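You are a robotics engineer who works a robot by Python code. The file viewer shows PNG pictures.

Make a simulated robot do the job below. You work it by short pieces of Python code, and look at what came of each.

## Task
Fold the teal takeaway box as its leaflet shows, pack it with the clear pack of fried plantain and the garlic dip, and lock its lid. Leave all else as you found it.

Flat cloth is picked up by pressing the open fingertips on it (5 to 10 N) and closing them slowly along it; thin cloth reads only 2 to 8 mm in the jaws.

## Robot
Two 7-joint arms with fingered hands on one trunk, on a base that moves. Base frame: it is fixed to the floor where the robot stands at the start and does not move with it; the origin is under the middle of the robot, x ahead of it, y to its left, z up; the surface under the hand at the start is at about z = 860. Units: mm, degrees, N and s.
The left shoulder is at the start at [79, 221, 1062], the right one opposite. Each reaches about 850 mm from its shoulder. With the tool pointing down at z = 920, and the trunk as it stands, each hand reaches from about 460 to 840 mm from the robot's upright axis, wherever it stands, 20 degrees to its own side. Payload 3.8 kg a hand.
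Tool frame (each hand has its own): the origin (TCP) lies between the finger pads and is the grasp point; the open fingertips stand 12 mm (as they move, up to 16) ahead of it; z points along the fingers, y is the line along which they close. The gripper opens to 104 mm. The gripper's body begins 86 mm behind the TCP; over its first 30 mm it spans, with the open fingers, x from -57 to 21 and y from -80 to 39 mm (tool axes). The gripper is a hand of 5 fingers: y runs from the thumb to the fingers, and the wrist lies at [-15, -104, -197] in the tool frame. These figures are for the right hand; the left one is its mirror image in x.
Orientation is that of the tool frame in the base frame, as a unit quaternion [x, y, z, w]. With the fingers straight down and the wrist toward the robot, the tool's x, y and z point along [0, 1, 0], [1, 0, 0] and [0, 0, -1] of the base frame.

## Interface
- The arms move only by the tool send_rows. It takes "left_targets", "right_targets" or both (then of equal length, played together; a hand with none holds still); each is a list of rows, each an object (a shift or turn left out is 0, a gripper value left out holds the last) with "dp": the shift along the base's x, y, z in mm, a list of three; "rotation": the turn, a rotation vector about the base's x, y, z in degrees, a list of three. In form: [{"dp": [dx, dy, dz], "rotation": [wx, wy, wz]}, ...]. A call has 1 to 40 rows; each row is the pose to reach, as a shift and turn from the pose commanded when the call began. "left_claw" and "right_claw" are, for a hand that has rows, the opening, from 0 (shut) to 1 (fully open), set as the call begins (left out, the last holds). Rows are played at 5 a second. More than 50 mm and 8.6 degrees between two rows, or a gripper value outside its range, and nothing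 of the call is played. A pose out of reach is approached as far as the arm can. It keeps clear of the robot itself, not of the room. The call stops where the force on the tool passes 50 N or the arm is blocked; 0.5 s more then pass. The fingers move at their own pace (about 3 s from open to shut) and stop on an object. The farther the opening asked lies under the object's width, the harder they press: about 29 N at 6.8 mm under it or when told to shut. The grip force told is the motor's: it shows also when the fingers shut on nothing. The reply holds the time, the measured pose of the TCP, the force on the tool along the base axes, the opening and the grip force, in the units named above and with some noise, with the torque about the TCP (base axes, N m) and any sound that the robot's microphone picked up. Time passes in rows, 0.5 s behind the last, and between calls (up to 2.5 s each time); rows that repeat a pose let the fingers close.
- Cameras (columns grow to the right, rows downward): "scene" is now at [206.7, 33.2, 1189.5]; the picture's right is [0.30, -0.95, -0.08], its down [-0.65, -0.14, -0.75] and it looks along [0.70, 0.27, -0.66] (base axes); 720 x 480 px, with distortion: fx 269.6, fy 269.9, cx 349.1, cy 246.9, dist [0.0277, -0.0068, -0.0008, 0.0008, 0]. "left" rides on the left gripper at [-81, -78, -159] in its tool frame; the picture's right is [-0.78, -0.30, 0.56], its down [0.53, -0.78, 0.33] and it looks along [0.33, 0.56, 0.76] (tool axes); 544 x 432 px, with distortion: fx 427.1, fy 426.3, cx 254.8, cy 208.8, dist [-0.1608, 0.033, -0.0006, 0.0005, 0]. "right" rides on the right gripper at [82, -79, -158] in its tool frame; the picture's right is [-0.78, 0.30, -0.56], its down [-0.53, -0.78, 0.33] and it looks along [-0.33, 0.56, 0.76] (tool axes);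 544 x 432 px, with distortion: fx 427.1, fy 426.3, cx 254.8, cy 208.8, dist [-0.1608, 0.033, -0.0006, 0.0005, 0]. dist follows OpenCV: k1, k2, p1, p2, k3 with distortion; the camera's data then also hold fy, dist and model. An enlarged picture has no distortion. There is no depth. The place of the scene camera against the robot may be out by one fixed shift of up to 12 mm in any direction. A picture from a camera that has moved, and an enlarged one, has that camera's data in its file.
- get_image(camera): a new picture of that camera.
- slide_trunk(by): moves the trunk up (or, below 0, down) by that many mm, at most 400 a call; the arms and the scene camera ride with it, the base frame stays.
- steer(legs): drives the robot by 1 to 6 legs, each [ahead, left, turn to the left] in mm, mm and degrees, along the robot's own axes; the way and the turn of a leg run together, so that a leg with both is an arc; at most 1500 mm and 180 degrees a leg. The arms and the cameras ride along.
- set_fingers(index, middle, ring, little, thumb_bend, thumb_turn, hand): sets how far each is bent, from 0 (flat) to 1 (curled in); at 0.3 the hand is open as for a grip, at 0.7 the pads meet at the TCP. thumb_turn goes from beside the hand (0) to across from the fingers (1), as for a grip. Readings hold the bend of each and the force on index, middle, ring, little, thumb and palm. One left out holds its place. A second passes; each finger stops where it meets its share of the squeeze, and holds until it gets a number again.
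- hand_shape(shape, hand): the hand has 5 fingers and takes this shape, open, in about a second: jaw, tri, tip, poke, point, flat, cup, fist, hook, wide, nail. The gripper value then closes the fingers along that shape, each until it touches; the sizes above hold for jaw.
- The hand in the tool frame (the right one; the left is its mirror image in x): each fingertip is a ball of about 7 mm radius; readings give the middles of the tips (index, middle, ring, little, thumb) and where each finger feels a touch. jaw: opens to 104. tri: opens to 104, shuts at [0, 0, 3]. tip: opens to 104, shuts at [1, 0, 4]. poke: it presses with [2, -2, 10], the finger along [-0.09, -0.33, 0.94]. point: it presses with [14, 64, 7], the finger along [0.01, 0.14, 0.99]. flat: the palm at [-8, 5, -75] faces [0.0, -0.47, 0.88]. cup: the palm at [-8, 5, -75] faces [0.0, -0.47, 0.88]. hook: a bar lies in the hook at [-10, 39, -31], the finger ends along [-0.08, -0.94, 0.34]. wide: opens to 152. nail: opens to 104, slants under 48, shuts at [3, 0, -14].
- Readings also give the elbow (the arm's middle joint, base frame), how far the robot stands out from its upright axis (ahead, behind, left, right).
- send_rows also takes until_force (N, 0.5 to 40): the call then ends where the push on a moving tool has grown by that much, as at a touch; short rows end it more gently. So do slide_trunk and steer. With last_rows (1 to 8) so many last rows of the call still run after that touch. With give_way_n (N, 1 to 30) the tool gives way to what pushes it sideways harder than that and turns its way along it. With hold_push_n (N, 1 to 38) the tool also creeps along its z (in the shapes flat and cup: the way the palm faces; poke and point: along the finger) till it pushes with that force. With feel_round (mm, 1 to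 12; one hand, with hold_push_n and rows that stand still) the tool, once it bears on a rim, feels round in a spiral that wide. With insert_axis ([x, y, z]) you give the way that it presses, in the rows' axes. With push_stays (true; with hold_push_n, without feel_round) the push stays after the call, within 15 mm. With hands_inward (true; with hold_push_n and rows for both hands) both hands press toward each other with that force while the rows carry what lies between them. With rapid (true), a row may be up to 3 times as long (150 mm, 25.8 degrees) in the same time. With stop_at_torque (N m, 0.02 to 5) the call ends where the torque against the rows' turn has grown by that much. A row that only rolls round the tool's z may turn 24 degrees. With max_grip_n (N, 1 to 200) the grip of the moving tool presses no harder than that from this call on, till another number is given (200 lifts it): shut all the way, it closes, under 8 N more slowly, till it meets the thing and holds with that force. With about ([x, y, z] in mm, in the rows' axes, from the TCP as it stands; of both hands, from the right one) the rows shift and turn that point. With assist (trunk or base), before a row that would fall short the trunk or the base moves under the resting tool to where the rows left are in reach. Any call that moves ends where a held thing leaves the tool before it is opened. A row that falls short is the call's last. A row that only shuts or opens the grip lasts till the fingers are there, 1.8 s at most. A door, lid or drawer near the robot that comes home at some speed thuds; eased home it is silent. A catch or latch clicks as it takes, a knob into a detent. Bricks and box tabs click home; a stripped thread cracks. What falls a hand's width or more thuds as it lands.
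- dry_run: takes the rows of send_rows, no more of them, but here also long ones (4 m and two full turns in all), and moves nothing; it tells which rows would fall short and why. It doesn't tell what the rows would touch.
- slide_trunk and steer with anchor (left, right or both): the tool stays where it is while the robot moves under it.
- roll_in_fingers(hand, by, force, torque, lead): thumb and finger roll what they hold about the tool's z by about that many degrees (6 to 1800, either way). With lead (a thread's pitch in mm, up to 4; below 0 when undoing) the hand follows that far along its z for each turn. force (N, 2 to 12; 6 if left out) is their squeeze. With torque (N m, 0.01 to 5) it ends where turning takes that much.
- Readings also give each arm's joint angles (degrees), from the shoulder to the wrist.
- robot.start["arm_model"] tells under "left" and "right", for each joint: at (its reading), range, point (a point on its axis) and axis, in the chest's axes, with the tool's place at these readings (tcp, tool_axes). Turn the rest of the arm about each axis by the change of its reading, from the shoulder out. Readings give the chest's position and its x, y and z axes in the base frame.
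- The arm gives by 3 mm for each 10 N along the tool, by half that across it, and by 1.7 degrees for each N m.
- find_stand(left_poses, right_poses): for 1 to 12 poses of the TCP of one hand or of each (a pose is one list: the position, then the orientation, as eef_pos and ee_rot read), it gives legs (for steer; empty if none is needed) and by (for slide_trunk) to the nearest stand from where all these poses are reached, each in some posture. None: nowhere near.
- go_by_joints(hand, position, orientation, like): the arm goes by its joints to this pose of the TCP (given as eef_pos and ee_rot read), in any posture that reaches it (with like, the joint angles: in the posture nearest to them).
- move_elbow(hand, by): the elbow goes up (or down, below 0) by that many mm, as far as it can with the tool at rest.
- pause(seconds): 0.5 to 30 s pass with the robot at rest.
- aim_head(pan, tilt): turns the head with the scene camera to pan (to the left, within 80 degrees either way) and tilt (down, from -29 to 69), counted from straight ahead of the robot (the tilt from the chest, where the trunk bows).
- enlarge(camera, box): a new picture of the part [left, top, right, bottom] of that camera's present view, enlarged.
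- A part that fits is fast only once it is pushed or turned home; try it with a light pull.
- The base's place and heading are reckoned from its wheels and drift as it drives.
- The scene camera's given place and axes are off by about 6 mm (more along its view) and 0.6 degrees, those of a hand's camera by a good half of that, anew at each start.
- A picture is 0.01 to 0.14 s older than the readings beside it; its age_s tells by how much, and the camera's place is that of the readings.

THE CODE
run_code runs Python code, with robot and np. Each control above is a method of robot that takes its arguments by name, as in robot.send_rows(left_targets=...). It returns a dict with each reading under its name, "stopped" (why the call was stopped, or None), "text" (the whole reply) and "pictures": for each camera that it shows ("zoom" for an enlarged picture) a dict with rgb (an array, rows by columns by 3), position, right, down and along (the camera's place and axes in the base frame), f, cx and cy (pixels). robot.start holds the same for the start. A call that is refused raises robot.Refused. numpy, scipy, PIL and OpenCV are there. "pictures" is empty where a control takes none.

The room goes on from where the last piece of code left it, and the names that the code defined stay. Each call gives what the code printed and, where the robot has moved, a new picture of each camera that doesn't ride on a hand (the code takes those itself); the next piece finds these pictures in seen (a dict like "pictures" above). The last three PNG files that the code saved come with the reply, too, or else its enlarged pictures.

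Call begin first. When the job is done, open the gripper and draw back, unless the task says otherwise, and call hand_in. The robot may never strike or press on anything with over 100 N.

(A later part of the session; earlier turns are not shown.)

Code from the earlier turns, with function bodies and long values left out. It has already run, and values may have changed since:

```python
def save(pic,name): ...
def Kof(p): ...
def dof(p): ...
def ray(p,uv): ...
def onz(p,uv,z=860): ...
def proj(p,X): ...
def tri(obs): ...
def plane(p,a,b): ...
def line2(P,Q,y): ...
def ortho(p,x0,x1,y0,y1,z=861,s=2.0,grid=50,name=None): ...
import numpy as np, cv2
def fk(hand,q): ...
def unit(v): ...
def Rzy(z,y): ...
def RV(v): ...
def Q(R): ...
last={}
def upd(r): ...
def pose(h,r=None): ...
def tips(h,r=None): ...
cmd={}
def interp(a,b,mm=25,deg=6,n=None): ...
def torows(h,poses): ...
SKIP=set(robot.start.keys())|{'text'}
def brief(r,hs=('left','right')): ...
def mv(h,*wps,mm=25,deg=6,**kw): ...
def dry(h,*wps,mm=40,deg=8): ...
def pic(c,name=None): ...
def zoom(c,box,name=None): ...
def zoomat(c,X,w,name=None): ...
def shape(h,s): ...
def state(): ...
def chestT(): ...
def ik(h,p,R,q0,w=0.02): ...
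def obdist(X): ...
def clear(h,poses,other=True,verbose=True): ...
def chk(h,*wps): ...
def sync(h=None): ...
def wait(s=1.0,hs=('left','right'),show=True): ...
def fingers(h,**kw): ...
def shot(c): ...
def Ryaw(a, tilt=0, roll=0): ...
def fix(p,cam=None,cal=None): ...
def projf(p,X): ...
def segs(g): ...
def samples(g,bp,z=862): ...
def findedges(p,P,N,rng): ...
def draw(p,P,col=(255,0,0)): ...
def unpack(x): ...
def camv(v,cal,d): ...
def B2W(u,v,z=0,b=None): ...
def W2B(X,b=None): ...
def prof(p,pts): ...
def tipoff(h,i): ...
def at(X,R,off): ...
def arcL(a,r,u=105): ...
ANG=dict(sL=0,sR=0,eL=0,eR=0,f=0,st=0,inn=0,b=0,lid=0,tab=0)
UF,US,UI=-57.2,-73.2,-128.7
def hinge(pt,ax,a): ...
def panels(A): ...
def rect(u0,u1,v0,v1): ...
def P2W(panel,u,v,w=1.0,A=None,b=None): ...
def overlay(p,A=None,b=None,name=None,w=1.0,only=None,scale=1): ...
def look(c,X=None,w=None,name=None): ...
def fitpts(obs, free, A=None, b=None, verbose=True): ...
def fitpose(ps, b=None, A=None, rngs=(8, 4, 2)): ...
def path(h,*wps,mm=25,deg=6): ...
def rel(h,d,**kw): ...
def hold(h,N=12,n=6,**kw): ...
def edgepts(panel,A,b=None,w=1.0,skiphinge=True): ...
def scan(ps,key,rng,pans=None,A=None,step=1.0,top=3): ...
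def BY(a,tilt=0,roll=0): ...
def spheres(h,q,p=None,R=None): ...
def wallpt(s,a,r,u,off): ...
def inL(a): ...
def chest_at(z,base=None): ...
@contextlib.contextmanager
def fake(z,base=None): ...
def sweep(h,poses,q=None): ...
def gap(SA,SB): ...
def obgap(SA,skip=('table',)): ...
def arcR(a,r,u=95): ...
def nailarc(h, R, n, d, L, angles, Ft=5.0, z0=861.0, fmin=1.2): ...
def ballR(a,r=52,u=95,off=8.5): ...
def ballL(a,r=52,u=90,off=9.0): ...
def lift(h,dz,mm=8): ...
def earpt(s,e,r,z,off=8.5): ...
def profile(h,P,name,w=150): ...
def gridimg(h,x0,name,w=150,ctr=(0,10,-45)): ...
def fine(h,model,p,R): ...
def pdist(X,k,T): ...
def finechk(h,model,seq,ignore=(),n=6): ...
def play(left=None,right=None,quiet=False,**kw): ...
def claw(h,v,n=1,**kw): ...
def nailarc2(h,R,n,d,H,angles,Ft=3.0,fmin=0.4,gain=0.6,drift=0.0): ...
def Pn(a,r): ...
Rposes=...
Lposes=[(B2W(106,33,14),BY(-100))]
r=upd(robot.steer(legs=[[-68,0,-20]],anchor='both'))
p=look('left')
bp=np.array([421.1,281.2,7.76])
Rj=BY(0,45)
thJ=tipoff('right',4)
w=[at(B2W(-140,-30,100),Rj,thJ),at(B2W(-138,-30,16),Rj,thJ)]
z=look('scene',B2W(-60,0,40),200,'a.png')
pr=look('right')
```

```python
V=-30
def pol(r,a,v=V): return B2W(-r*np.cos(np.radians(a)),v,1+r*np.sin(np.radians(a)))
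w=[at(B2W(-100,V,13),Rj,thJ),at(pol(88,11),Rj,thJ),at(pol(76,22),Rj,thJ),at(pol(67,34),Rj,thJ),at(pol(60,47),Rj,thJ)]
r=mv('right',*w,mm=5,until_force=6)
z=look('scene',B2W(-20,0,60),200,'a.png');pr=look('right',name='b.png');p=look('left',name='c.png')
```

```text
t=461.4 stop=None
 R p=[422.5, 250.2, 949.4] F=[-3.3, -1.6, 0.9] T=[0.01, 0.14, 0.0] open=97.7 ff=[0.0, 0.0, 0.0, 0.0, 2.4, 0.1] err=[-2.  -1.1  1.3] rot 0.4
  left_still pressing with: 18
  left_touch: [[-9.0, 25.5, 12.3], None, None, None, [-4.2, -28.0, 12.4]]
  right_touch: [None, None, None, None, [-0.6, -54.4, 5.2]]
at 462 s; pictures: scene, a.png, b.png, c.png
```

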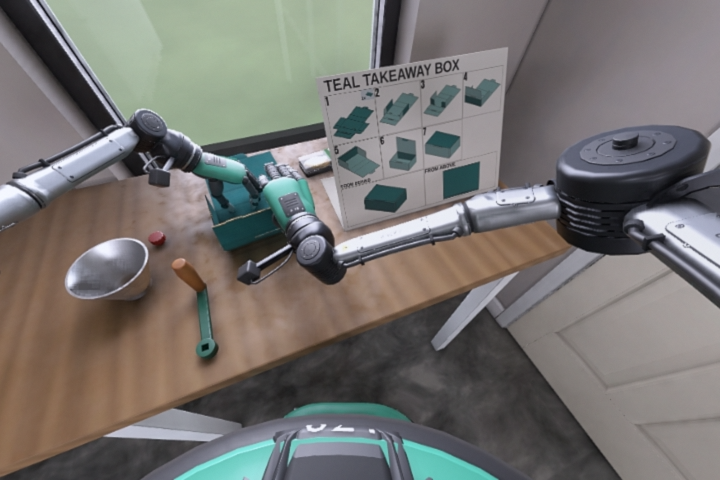

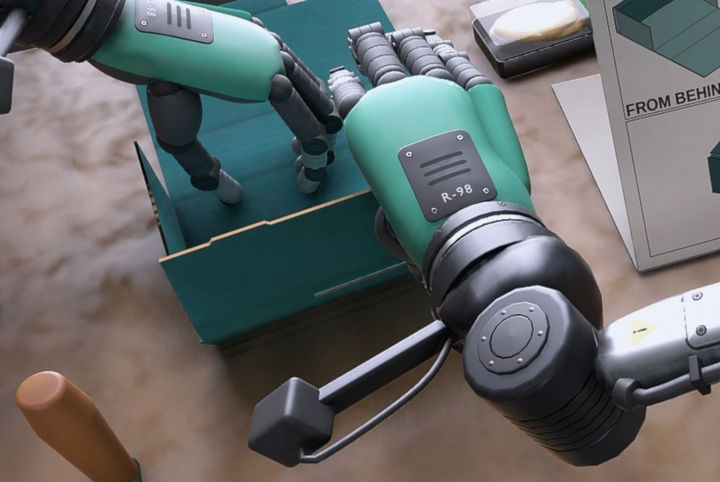

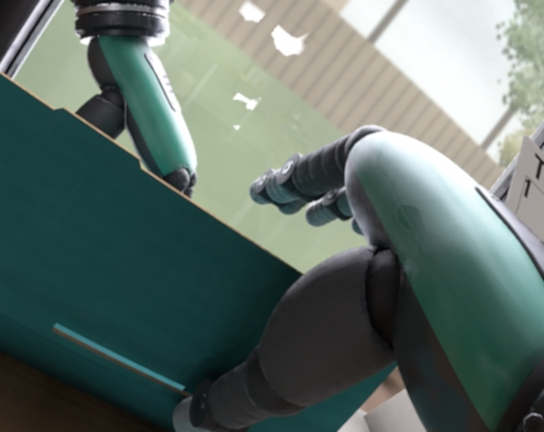

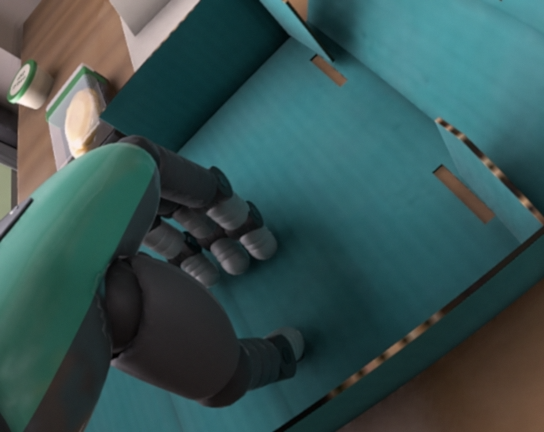

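```python
r=mv('right',at(pol(55,62),Rj,thJ),at(pol(50,78),Rj,thJ),mm=4,until_force=6)
for a in (84,88,92,95):
    r=mv('right',at(pol(49,a),Rj,thJ),mm=2,quiet=True);print(a,W2B(tips('right'))[4],r['right_contact_force'],r['right_finger forces'])
    if r['right_finger forces'][4]>5: break
z=look('scene',B2W(10,0,60),200,'a.png');pr=look('right',name='b.png');p=look('left',name='c.png')
```

```text
t=466.5 stop=None
 R p=[453.1, 254.1, 953.2] F=[-1.0, 0.2, 0.1] T=[-0.03, 0.07, -0.02] open=94.2 ff=[0.1, 0.0, 0.1, 0.0, 1.4, 0.0] err=[-1.6 -1.3  0.1] rot 0.3
  left_still pressing with: 18
  left_touch: [[-10.5, 24.7, 11.8], None, None, None, [-4.2, -28.9, 12.3]]
  right_touch: [None, None, None, None, [0.4, -51.8, 5.1]]
84 [ -4.82 -30.3   52.03] [-1.0, 0.1, 1.0] [0.1, 0.0, 0.0, 0.0, 1.3, 0.0]
88 [ -3.08 -28.87  54.33] [-0.9, 0.5, 0.5] [0.0, 0.0, 0.0, 0.0, 0.9, 0.0]
92 [  2.16 -29.88  53.03] [-1.3, -0.2, -0.1] [0.1, 0.0, 0.0, 0.0, 1.3, 0.0]
95 [  2.16 -28.99  52.89] [-2.8, -1.3, 0.7] [0.0, 0.0, 0.0, 0.0, 2.7, 0.1]
at 472 s; pictures: scene, a.png, b.png, c.png
```

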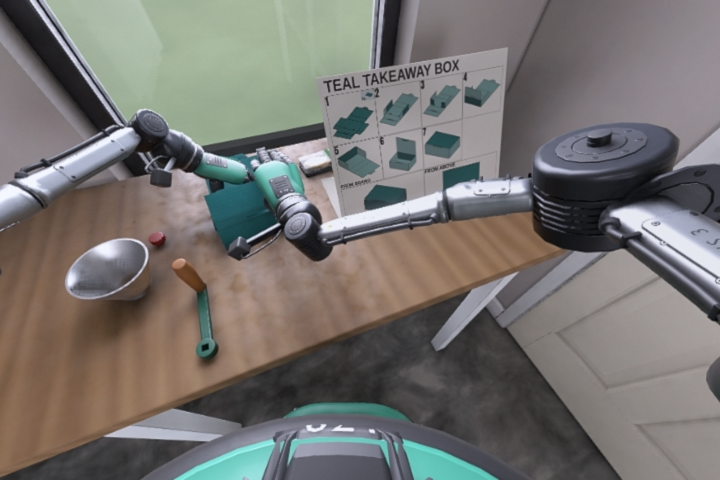

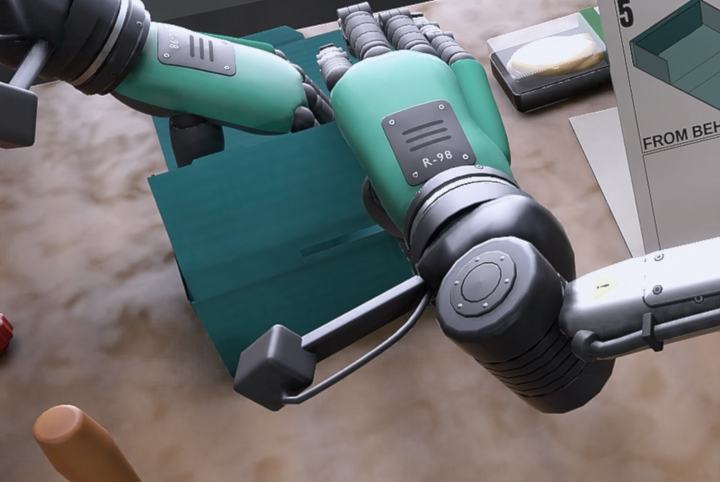

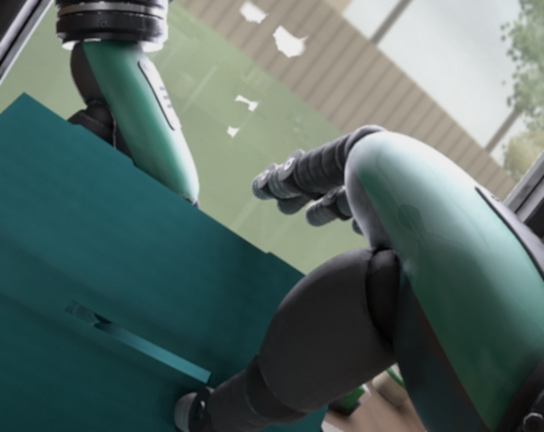

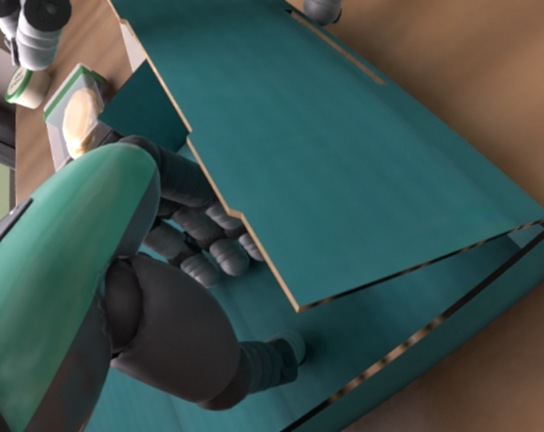

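```python
A,_=fitpts([(z,(149,177),'inn',(UI,90.7,0)),(z,(191,301),'f',(UF,96,0)),(pr,(25,93),'inn',(UI,90.7,0)),(p,(299,307),'inn',(UI,90.7,0.5)),(p,(383,84),'st',(-64,31.4,0))],['f','st','inn'],A={**ANG,'f':100,'st':15,'inn':15})
overlay(p,A,name='c.png',only=['f','st','inn','sL'])
print(W2B(P2W('inn',UI,0,A=A)))
mv('right',at(pol(49,80),Rj,thJ),at(pol(50,60),Rj,thJ),at(pol(55,45),Rj,thJ),at(pol(75,30),Rj,thJ),mm=5)
z=look('scene',B2W(0,0,60),200,'a.png');pr=look('right',name='b.png');p=look('left')
```

```text
{'f': 102.3, 'st': 8.8, 'inn': 28.6} [421.1  281.2    7.76] res [ 0.7 -0.7  3.  -0.  -4.1  2.1 -2.3 -2.2 -2.2 -1.2]
[ 60.37   0.   107.65]
t=478.9 stop=None
 R p=[401.2, 249.7, 942.5] F=[-0.8, -0.1, 0.1] T=[-0.01, 0.0, -0.04] open=98.4 ff=[0.6, 0.0, 0.0, 0.0, 0.1, 0.0] err=[0.5 1.7 0.8] rot 0.5
  left_still pressing with: 18
  left_touch: [[-10.1, 24.9, 12.1], None, None, None, [-4.1, -29.5, 11.7]]
  right_touch: [[7.3, 39.6, -19.5], None, None, None, None]
at 479 s; pictures: scene, c.png, a.png, b.png
```

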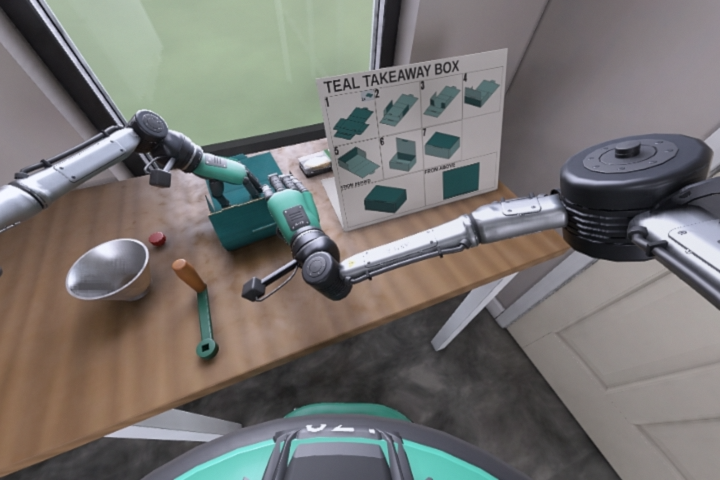

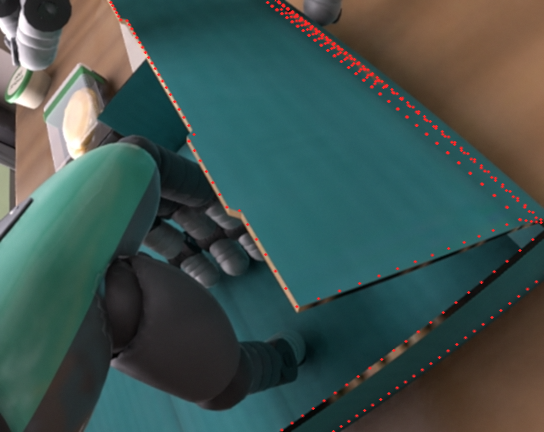

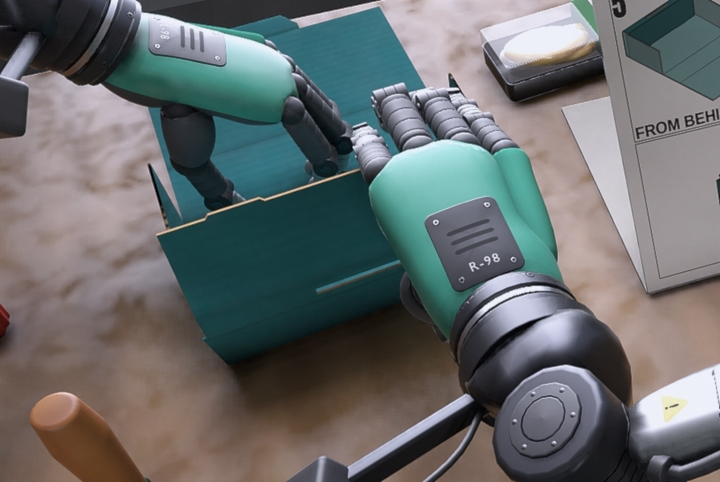

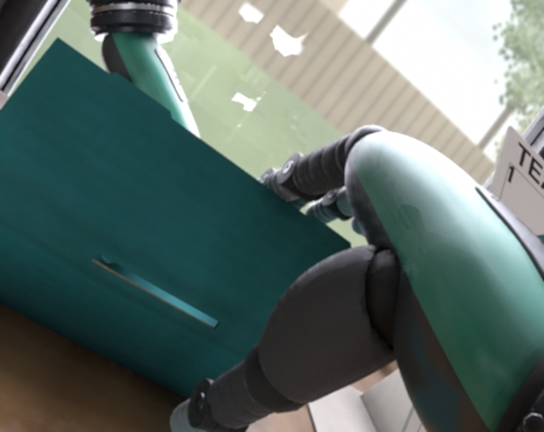

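```python
mv('right',at(B2W(-60,V,55),Rj,thJ),at(B2W(-62,V,78),Rj,thJ),at(B2W(-135,V,80),Rj,thJ),mm=8)
claw('right',0.56,n=4,quiet=True);print(last['right_fingertips'],last['right_opening'])
z=look('scene',B2W(0,0,60),200,'a.png');pr=look('right',name='b.png');p=look('left',name='c.png')
```

```text
t=482.5 stop=None
 R p=[331.1, 238.1, 984.6] F=[0.2, 0.0, -0.3] T=[-0.02, 0.0, 0.02] open=104.0 ff=[0.0, 0.0, 0.1, 0.1, 0.0, 0.1] err=[-0.2 -0.5  1.4] rot 0.4
  left_still pressing with: 18
  left_touch: [[-10.6, 25.2, 12.0], [7.2, 23.1, 11.5], None, None, [-3.6, -28.9, 12.0]]
[[6.2, 36.3, 4.3], [-11.0, 35.1, 3.4], [-27.3, 36.8, 0.4], [-42.3, 38.0, -11.6], [0.2, -36.4, 3.2]] 58.7
at 484 s; pictures: scene, a.png, b.png, c.png
```

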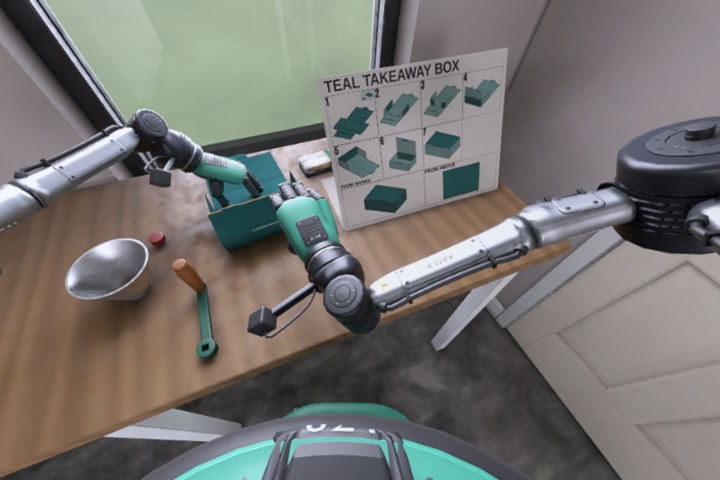

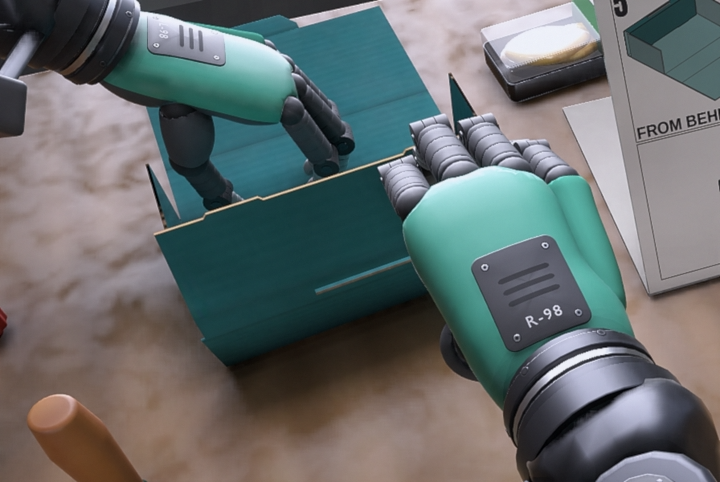

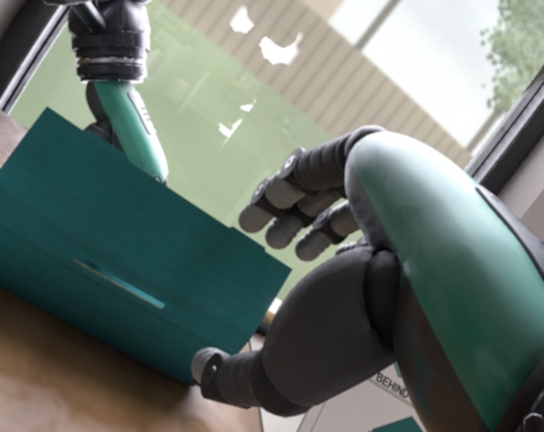

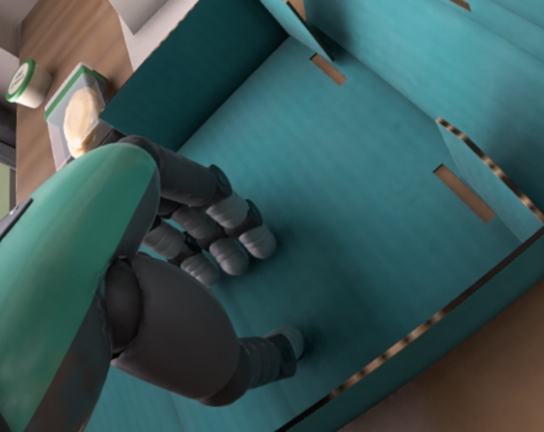

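```python
A,_=fitpts([(z,(154,235),'inn',(UI,90.7,0.5)),(z,(202,340),'f',(UF,96,0)),(z,(316,292),'st',(-64,31.4,0)),(pr,(48,107),'inn',(UI,90.7,0)),(pr,(291,268),'inn',(UI,-90.7,0)),(pr,(76,260),'st',(-64,31.4,0))],['f','st','inn'],A={**ANG,'f':64,'st':15,'inn':15})
ANG.update(A);overlay(z,name='a.png');print(W2B(P2W('inn',UI,0)),W2B(P2W('inn',US-38,0,-8)))
lift('left',12)
mv('left',(B2W(109,33,26),BY(-85)),mm=8,quiet=True);mv('left',(B2W(109,33,17),BY(-85)),mm=6,quiet=True);hold('left',18,n=8,quiet=True)
print(W2B(tips('left')))
fR=(tipoff('right',0)+tipoff('right',1))/2;thJ=tipoff('right',4);print(fR,thJ)
def fing(u,zz,tilt,f=None): return at(B2W(u,V-2.4,zz),BY(0,tilt),fR if f is None else f)
w=[fing(-40,104,40),fing(0,106,40),fing(35,102,38),fing(54,91,32),fing(63,70,21),fing(58,45,3)]
chk('right',*w)
for p_,R_ in w: print(W2B(p_+R_@thJ))
```

```text
{'f': 66.2, 'st': 10.7, 'inn': 29.4} [421.1  281.2    7.76] res [ 3.4 -1.5  1.9 -0.4  2.2  0.3 -1.3 -1.   0.2  0.6 -1.2 -3.3]
[-11.03   0.   122.18] [-24.6    0.   107.93]
[[108.29   5.41   9.74]
 [124.99   7.2   10.68]
 [139.41   8.69  13.71]
 [156.28   8.36  25.75]
 [108.28  57.22  11.15]]
[-2.4  35.7   3.85] [  0.2 -36.4   3.2]
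right ik err 0.0 q [  90.    1. -110.   75.   53.  -47.   68.] board:69(knuck2@6) table:56(thumb@9) other:41(cam@9)
  dry: every row is in reach
[-95.65 -29.8   58.15]
[-55.65 -29.8   60.15]
[-22.22 -29.8   58.12]
[ -7.49 -29.8   53.34]
[ -4.54 -29.8   44.77]
[-14.04 -29.8   41.88]
at 489 s; pictures: scene, a.png
```

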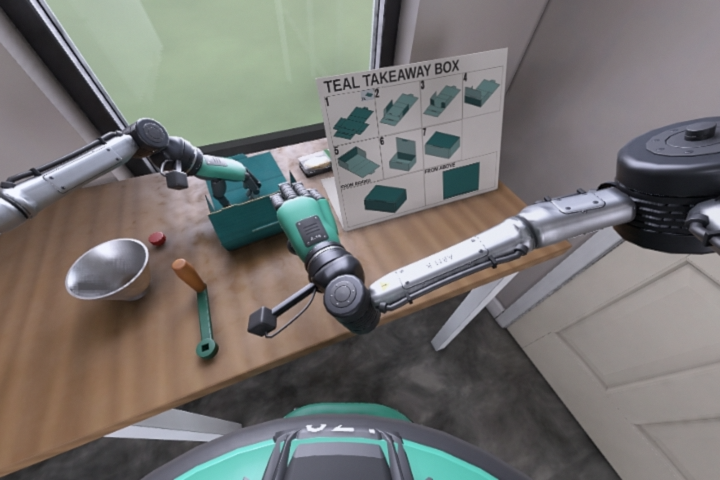

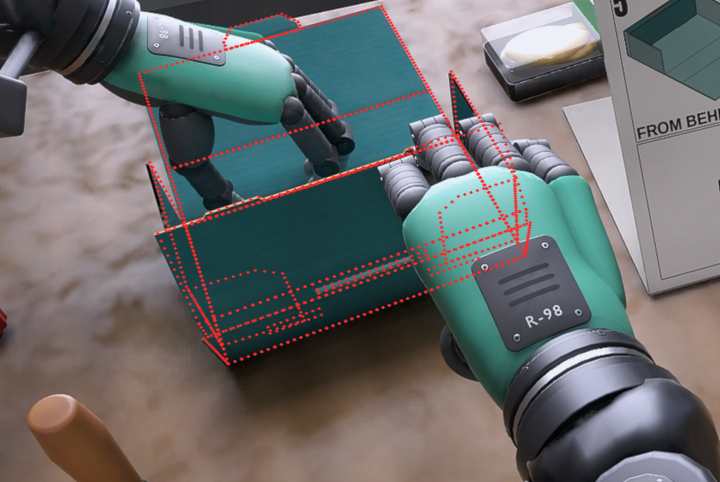

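```python
mv('right',w[0],mm=12,quiet=True)
r=mv('right',*w[1:4],mm=5,deg=2,until_force=6)
z=look('scene',B2W(20,0,60),200,'a.png');pr=look('right',name='b.png');p=look('left',name='c.png')
```

```text
t=495.6 stop=None
 R p=[447.4, 253.7, 933.8] F=[0.4, -0.5, 0.4] T=[0.01, -0.02, -0.01] open=57.5 ff=[0.0, 0.7, 0.0, 0.1, 0.0, 0.1] err=[ 0.8 -0.7 -1.5] rot 0.6
  left_still pressing with: 18
  left_touch: [[-9.9, 24.6, 12.3], None, None, None, [-3.1, -29.7, 11.8]]
  right_touch: [None, [-6.5, 36.0, 12.1], None, None, None]
at 496 s; pictures: scene, a.png, b.png, c.png
```

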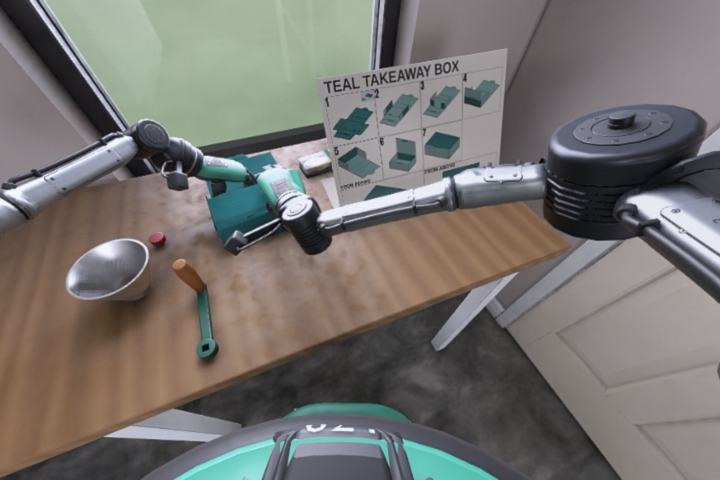

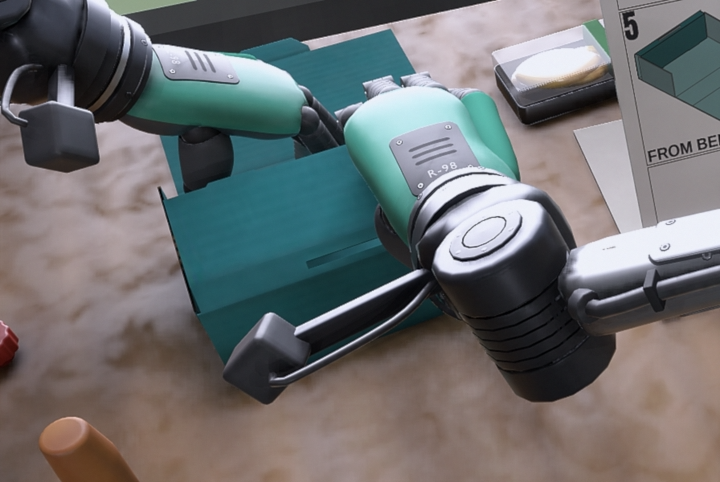

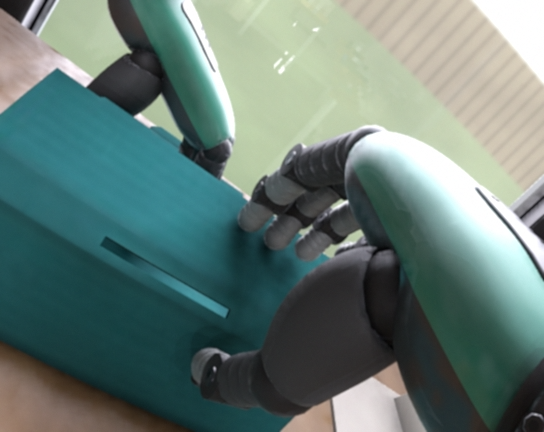

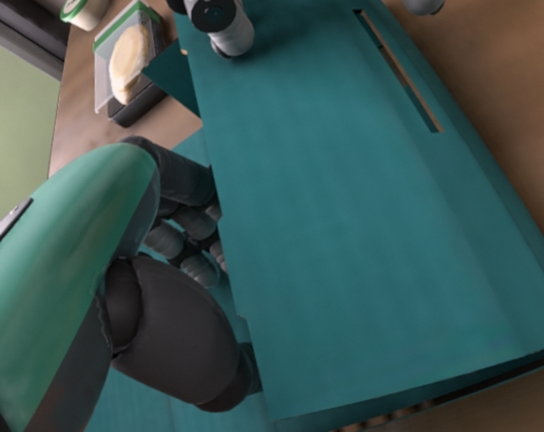

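```python
r=mv('right',fing(60,80,26),fing(63,69,20),mm=4,deg=2,until_force=6)
z=look('scene',B2W(20,20,60),160,'a.png');pr=look('right',name='b.png');p=look('left',name='c.png');print(W2B(tips('right')))
```

```text
t=497.4 stop=None
 R p=[452.9, 255.9, 921.4] F=[-0.7, -0.7, 1.6] T=[-0.02, -0.03, 0.02] open=57.9 ff=[0.0, 1.4, 0.0, 0.1, 0.0, 0.0] err=[-0.1  0.6  1. ] rot 0.3
  left_still pressing with: 18
  left_touch: [[-10.0, 26.1, 11.7], None, None, None, [-4.1, -27.7, 11.3]]
  right_touch: [None, [-8.3, 35.9, 11.7], None, None, None]
[[ 62.46 -22.11  71.69]
 [ 64.06 -40.31  70.76]
 [ 62.7  -56.7   73.85]
 [ 59.64 -71.65  85.58]
 [ -4.95 -29.14  45.81]]
at 497 s; pictures: scene, a.png, b.png, c.png
```

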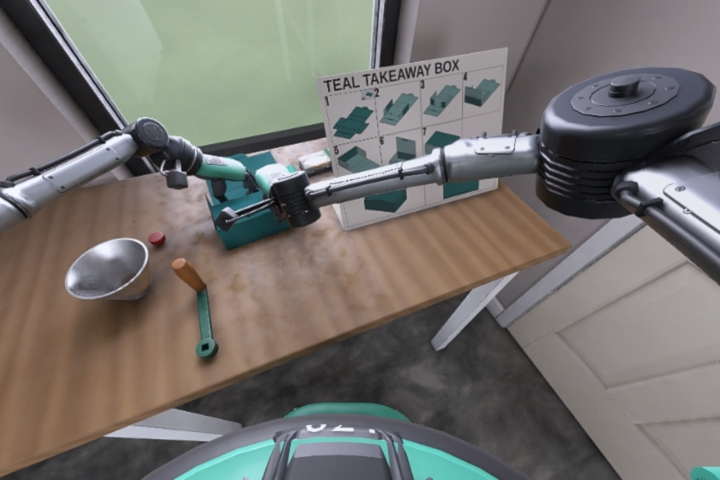

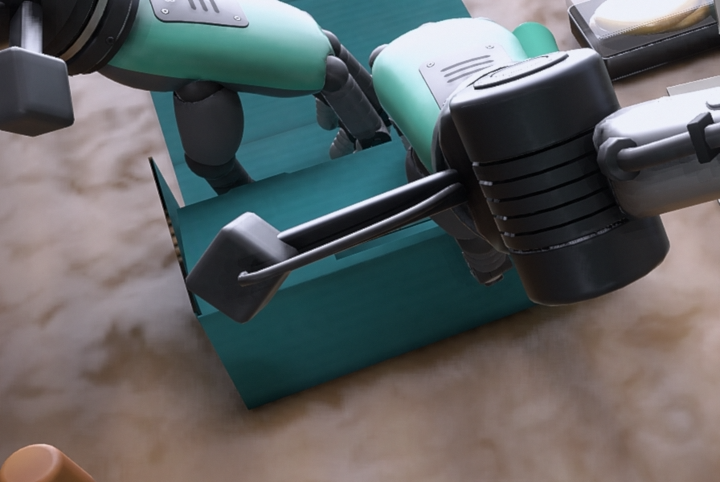

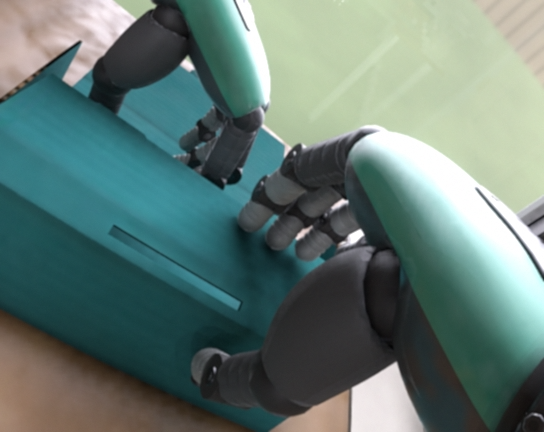

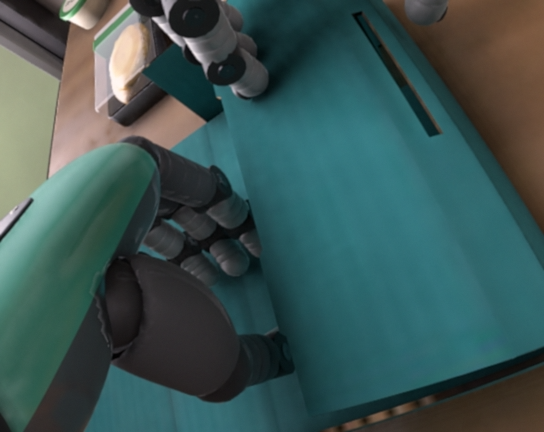

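```python
def pinchstep(u,zz,tilt,o,n=4,**kw):
    t=np.array([0.2,-(o/2+7.2),3.2]);sync('right')
    ps=interp(cmd['right'],at(B2W(u,V,zz),BY(0,tilt),t),n=n)
    r=play(right=ps,right_claw=o/104,quiet=True,**kw)
    T=W2B(tips('right'));print(o,r['right_opening'],'idx',T[0],'th',T[4],'F',r['right_contact_force'],r['right_finger forces'],[l for l in r['text'].split('\n') if 'sound' in l or 'click' in l or 'heard' in l],r['stopped'])
    return r
for s in [(-4,44,12,56),(-5,42,3,50),(-6,39,-2,43)]:
    r=pinchstep(*s,n=6,max_grip_n=8)
    if max(r['right_finger forces'])>6: break
z=look('scene',B2W(20,20,60),160,'a.png');pr=look('right',name='b.png');p=look('left',name='c.png')
```

```text
56 56.1 idx [ 65.52 -23.2   58.41] th [ -4.44 -29.15  43.68] F [-0.8, -0.7, 2.1] [0.0, 1.6, 0.0, 0.0, 0.0, 0.0] [] None
50 50.3 idx [ 62.26 -22.89  43.08] th [ -3.93 -29.93  40.99] F [-0.2, 0.2, 1.8] [0.1, 1.5, 0.0, 0.0, 0.0, 0.0] [] None
43 40.1 idx [ 52.23 -24.91  36.63] th [ -0.92 -29.45  39.3 ] F [1.1, 0.1, 0.8] [1.4, 0.5, 0.3, 0.1, 0.2, 0.0] [] None
at 502 s; pictures: scene, a.png, b.png, c.png
```

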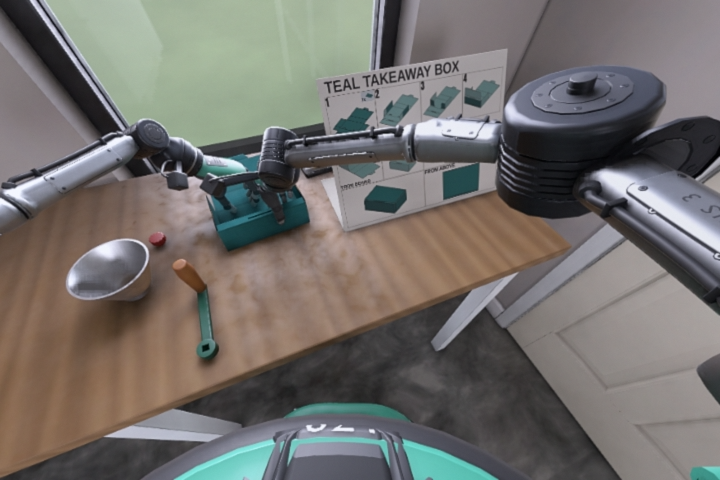

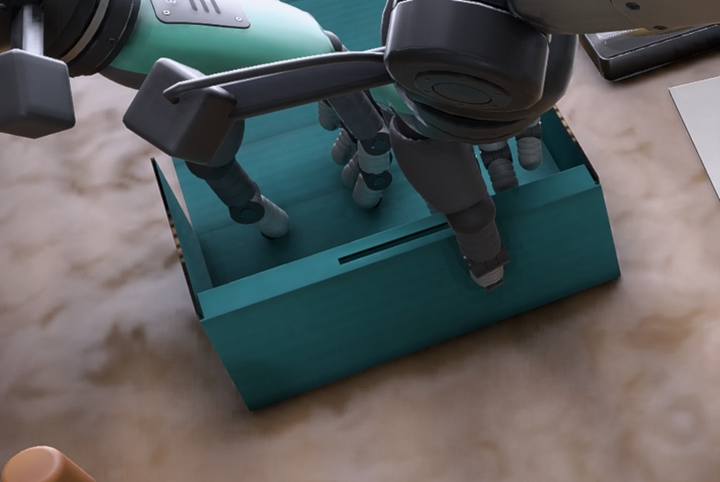

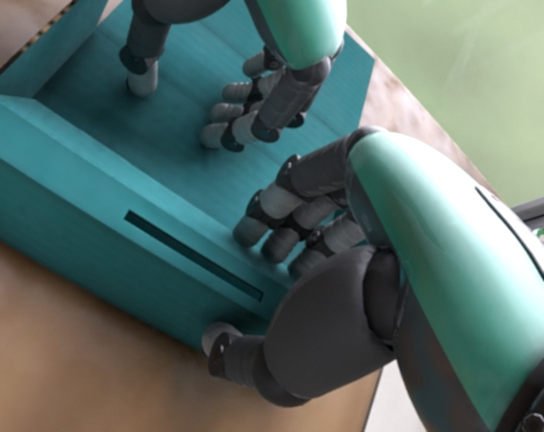

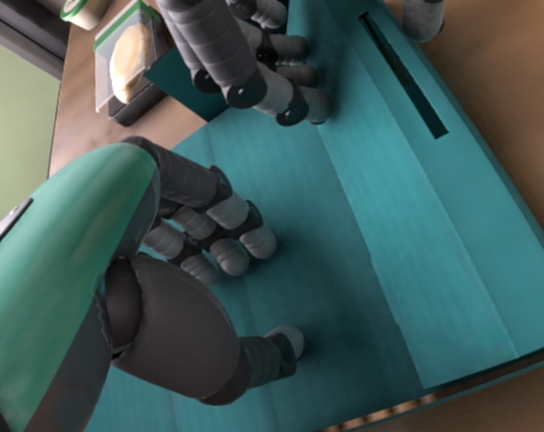

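```python
A,b_=fitpts([(z,(203,319),'f',(UF,96,0)),(z,(599,184),'f',(UF,-96,0)),(z,(198,293),'inn',(US,93.5,0)),(z,(584,166),'inn',(US,-93.5,0)),(z,(250,409),'f',(0,96,0)),(z,(620,275),'f',(0,-96,0)),(p,(424,388),'inn',(UI,90.7,0)),(p,(518,357),'inn',(US,93.5,0)),(p,(441,135),'st',(-64,31.4,0))],['f','st','inn'],A={**ANG,'f':98,'st':80,'inn':50})
ANG.update(A);overlay(z,name='a.png');overlay(p,name='b.png');print(W2B(P2W('inn',UI,0)),W2B(P2W('inn',US,0)),W2B(P2W('f',UF,0)))
```

```text
{'f': 99.7, 'st': 85.0, 'inn': 47.6} [421.1  281.2    7.76] res [-0.9  0.7  3.2 -0.6  2.6 -0.6  0.4 -2.1  1.2 -0.3  2.1 -1.6  0.2  0.8 -1.  -0.2  2.6  2.3]
[59.56  0.   12.19] [25.59 -0.   56.08] [ 9.64  0.   57.38]
at 502 s; pictures: a.png, b.png
```

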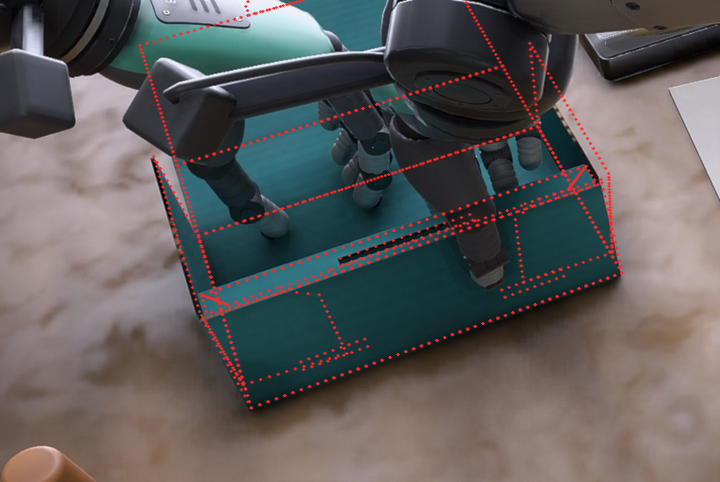

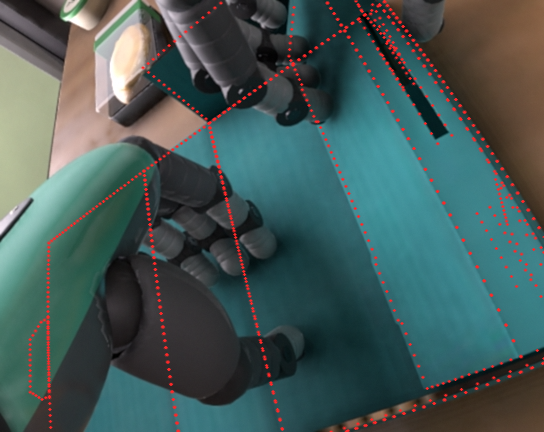

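```python
for s in [(-6.5,37,-4,38),(-7,34,-6,32),(-8,32,-7,27),(-9,31,-7,22)]:
    r=pinchstep(*s,n=5)
    ex=[l for l in r['text'].split('\n') if l.split(':')[0] not in SKIP and 'touch' not in l and 'pressing' not in l and 'mean' not in l and 'allow' not in l];print(ex)
    if max(r['right_finger forces'])>6: break
z=look('scene',B2W(20,20,40),160,'a.png');pr=look('right',name='b.png');p=look('left',name='c.png')
```

```text
38 35.9 idx [ 46.61 -23.67  32.06] th [ -2.11 -30.42  36.13] F [1.6, 0.3, 3.6] [1.5, 0.8, 0.0, 0.1, 0.0, 0.0] [] None
[]
32 28.5 idx [ 37.84 -25.05  28.54] th [ -2.64 -31.81  33.68] F [-0.6, 1.3, 3.5] [1.6, 0.8, 0.0, 0.0, 2.1, 0.0] [] None
[]
27 26.2 idx [ 33.01 -25.35  28.03] th [ -6.25 -32.36  33.12] F [-0.2, -0.5, 5.0] [3.9, 1.5, 0.0, 0.0, 4.1, 0.0] [] None
[]
22 27.1 idx [ 29.24 -26.17  27.38] th [ -7.82 -30.8   32.51] F [0.7, 0.9, 3.8] [3.2, 2.1, 0.0, 0.1, 4.8, 0.0] [] None
[]
at 508 s; pictures: scene, a.png, b.png, c.png
```

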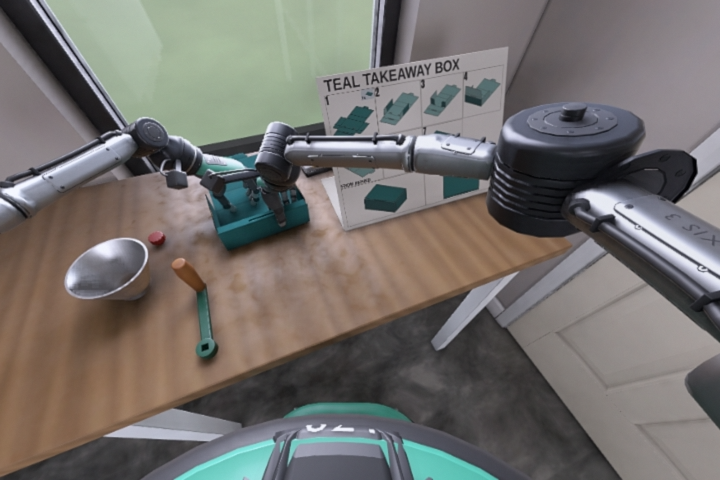

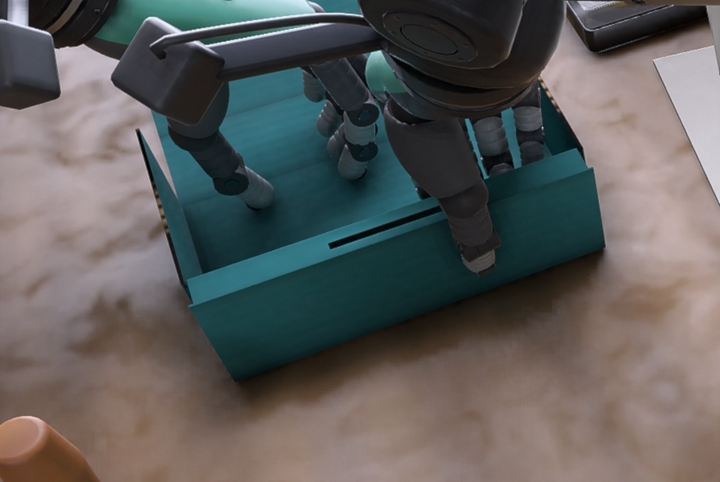

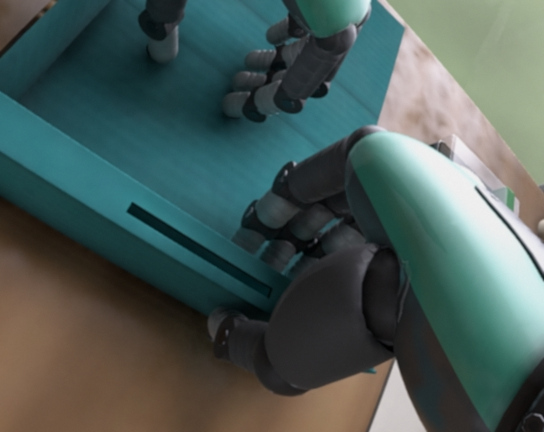

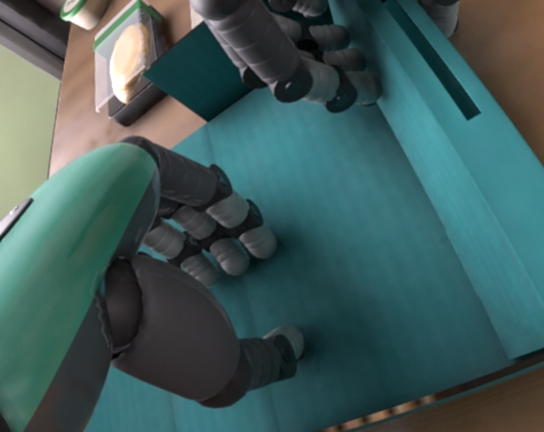

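```python
A,b_=fitpts([(z,(190,306),'f',(UF,96,0)),(z,(594,167),'f',(UF,-96,0)),(z,(187,280),'inn',(US,93.5,0)),(z,(576,149),'inn',(US,-93.5,0)),(z,(236,380),'f',(0,96,0)),(z,(605,247),'f',(0,-96,0)),(p,(510,359),'inn',(UI,90.7,0)),(p,(475,117),'st',(-64,31.4,0))],['f','st','inn'],A={**ANG,'f':92,'st':88,'inn':80})
ANG.update(A);print(W2B(P2W('inn',UI,0)),W2B(P2W('inn',US,0)),W2B(P2W('f',UF,0)))
p2=look('left',B2W(22,52,2),200,'a.png');overlay(p2,name='b.png',only=['base','inn']);print(last['text'])
```

```text
{'f': 89.2, 'st': 97.6, 'inn': 68.4} [421.1  281.2    7.76] res [ 1.1 -0.4  0.6 -0.3  3.1 -1.4  0.6 -1.1  0.3 -0.5  1.8 -2.4  0.   0.1  1.2  1.1]
[29.31  0.    2.67] [15.07  0.   56.31] [-0.82 -0.   58.19]
time: 508.1
left_eef_pos: [527.5, 326.3, 873.4]
left_ee_rot: [0.994, 0.114, 0.003, 0.0]
left_contact_force: [1.2, 1.3, 17.1]
left_still pressing with: 18
left_torque: [0.31, 0.14, -0.02]
left_opening: 34.8
left_grip_force: 0.1
left_shape: jaw
left_bend: [0.57, 0.57, 0.57, 0.57, 0.57, 1.0]
left_finger forces: [2.9, 0.1, 0.0, 0.1, 14.6, 0.0]
left_fingertips: [[-5.4, 23.6, 4.5], [10.7, 24.3, 4.5], [26.1, 24.8, 0.0], [42.9, 26.6, -12.0], [0.3, -24.4, 3.2]]
left_touch: [[-9.7, 24.9, 12.1], -, -, -, [-4.7, -27.7, 11.8]]
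left_joint angles: [58.4, 47.6, -62.1, 69.5, 95.9, -55.6, -49.7]
left_elbow: [243.0, 610.7, 1121.1]
right_eef_pos: [435.3, 250.8, 892.9]
right_ee_rot: [0.657, 0.751, -0.046, -0.042]
right_contact_force: [0.7, 0.9, 3.8]
right_torque: [-0.01, -0.07, 0.07]
right_opening: 27.1
right_grip_force: 7.8
right_shape: jaw
right_bend: [0.61, 0.61, 0.61, 0.63, 0.6, 1.0]
right_finger forces: [3.2, 2.1, 0.0, 0.1, 4.8, 0.0]
right_fingertips: [[5.9, 19.8, 3.1], [-10.3, 19.8, 2.6], [-27.2, 19.6, 0.3], [-43.4, 18.2, -11.8], [1.2, -17.6, 2.6]]
right_touch: [[5.1, 15.7, 4.8], [-11.4, 15.7, 4.8], -, -, [1.1, -11.6, 1.2]]
right_joint angles: [83.5, -0.8, -100.4, 67.3, 61.2, -56.0, 51.6]
right_elbow: [134.0, 2.5, 1176.9]
right joints allow a turn about the tool's z of: [50.0, -60.0]
trunk travel left (down, up): [-309.0, 147.0]
robot x, y, heading: [-93.5, 285.1, -20.0]
stands out: [643.0, 391.0, 489.0, 351.0]
chest position: [-110.8, 290.2, 1237.8]
chest axes: [[0.9383, -0.3409, -0.0575], [0.3415, 0.9399, 0.0007], [0.0538, -0.0203, 0.9983]]
head pan, tilt: [0.0, 50.0]
at 508 s; pictures: a.png, b.png
```

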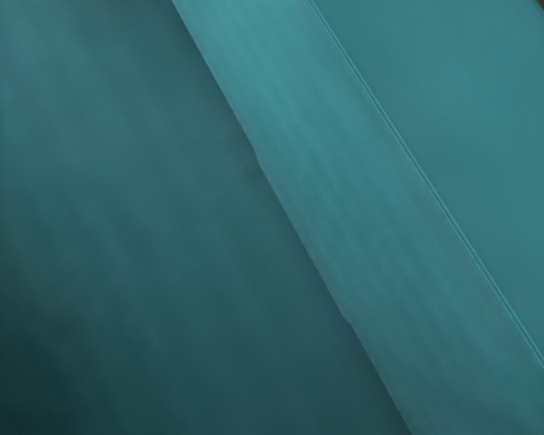

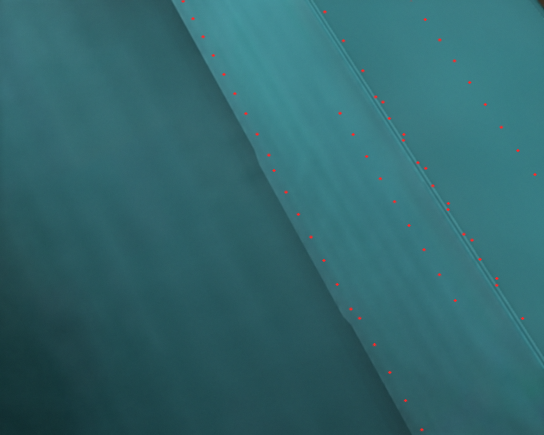

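```python
def extras(r): return [l for l in r['text'].split('\n') if l.split(':')[0] not in SKIP and 'touch' not in l and 'pressing' not in l and 'mean' not in l and 'allow' not in l]
r=pinchstep(-8.5,32.5,-3,21,n=5,max_grip_n=10);print(extras(r))
r=pinchstep(-9,33,-1,18,n=5,max_grip_n=13);print(extras(r))
z=look('scene',B2W(20,20,40),160,'a.png');p=look('left',name='c.png');p2=look('left',B2W(22,52,2),200,'b.png')
```

```text
21 20.6 idx [ 23.58 -24.6   28.46] th [ -5.9  -31.19  31.4 ] F [-1.9, -2.1, 0.5] [2.3, 0.9, 0.0, 0.4, 5.6, 0.0] [] None
[]
18 17.6 idx [ 21.71 -25.7   32.6 ] th [ -7.09 -30.99  33.88] F [0.2, -1.2, 0.1] [1.9, 0.9, 0.2, 0.6, 3.2, 0.0] [] None
[]
at 512 s; pictures: scene, a.png, c.png, b.png
```

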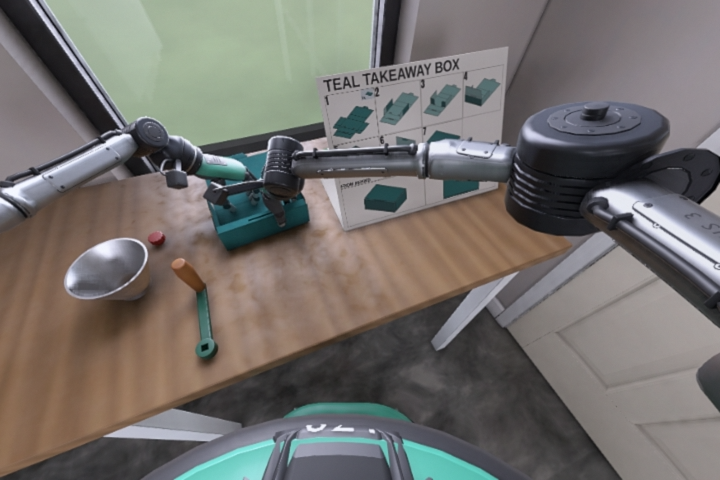

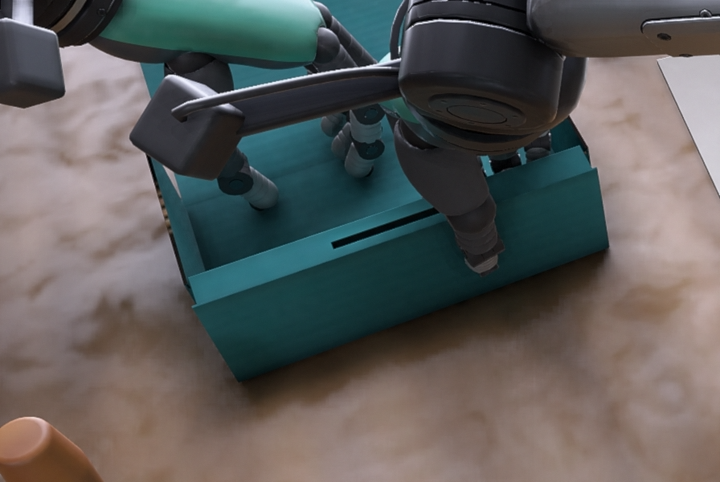

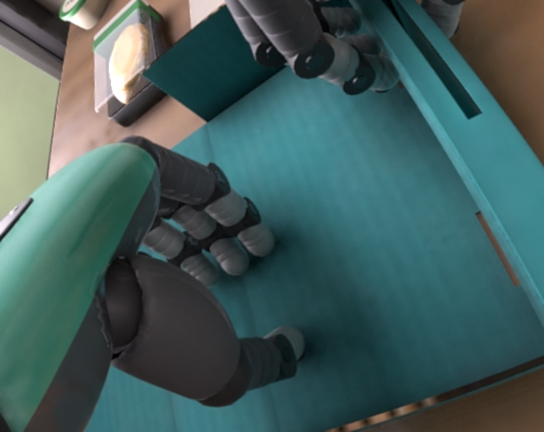

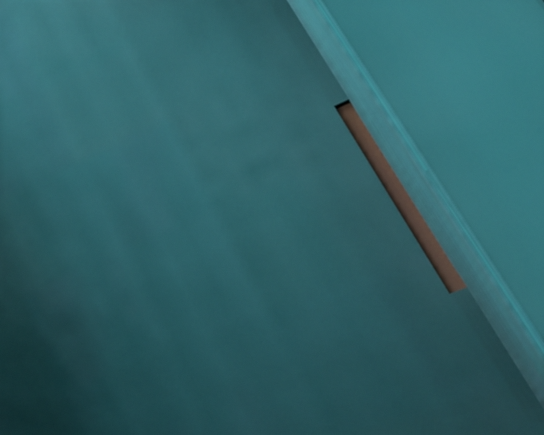

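```python
for s in [(-8.5,31.5,-4,18),(-8.5,30,-7,18),(-8.5,28,-8,18)]:
    r=pinchstep(*s,n=4);print(extras(r))
z=look('scene',B2W(20,20,40),160,'a.png');p=look('left',name='c.png');p2=look('left',B2W(22,52,2),200,'b.png')
```

```text
18 17.1 idx [ 23.83 -24.28  29.35] th [ -6.3  -29.71  31.7 ] F [-1.0, -0.1, 2.3] [1.0, 0.5, 0.3, 0.1, 2.5, 0.0] [] None
[]
18 16.4 idx [ 24.3  -26.61  25.64] th [ -9.24 -32.72  30.65] F [1.0, 0.6, 1.5] [0.6, 0.6, 0.2, 0.1, 0.9, 0.0] [] None
[]
18 16.7 idx [ 24.6  -23.9   23.07] th [ -8.87 -29.91  28.62] F [0.5, -0.2, 1.5] [0.6, 0.6, 0.1, 0.0, 0.7, 0.1] [] None
[]
at 516 s; pictures: scene, a.png, c.png, b.png
```

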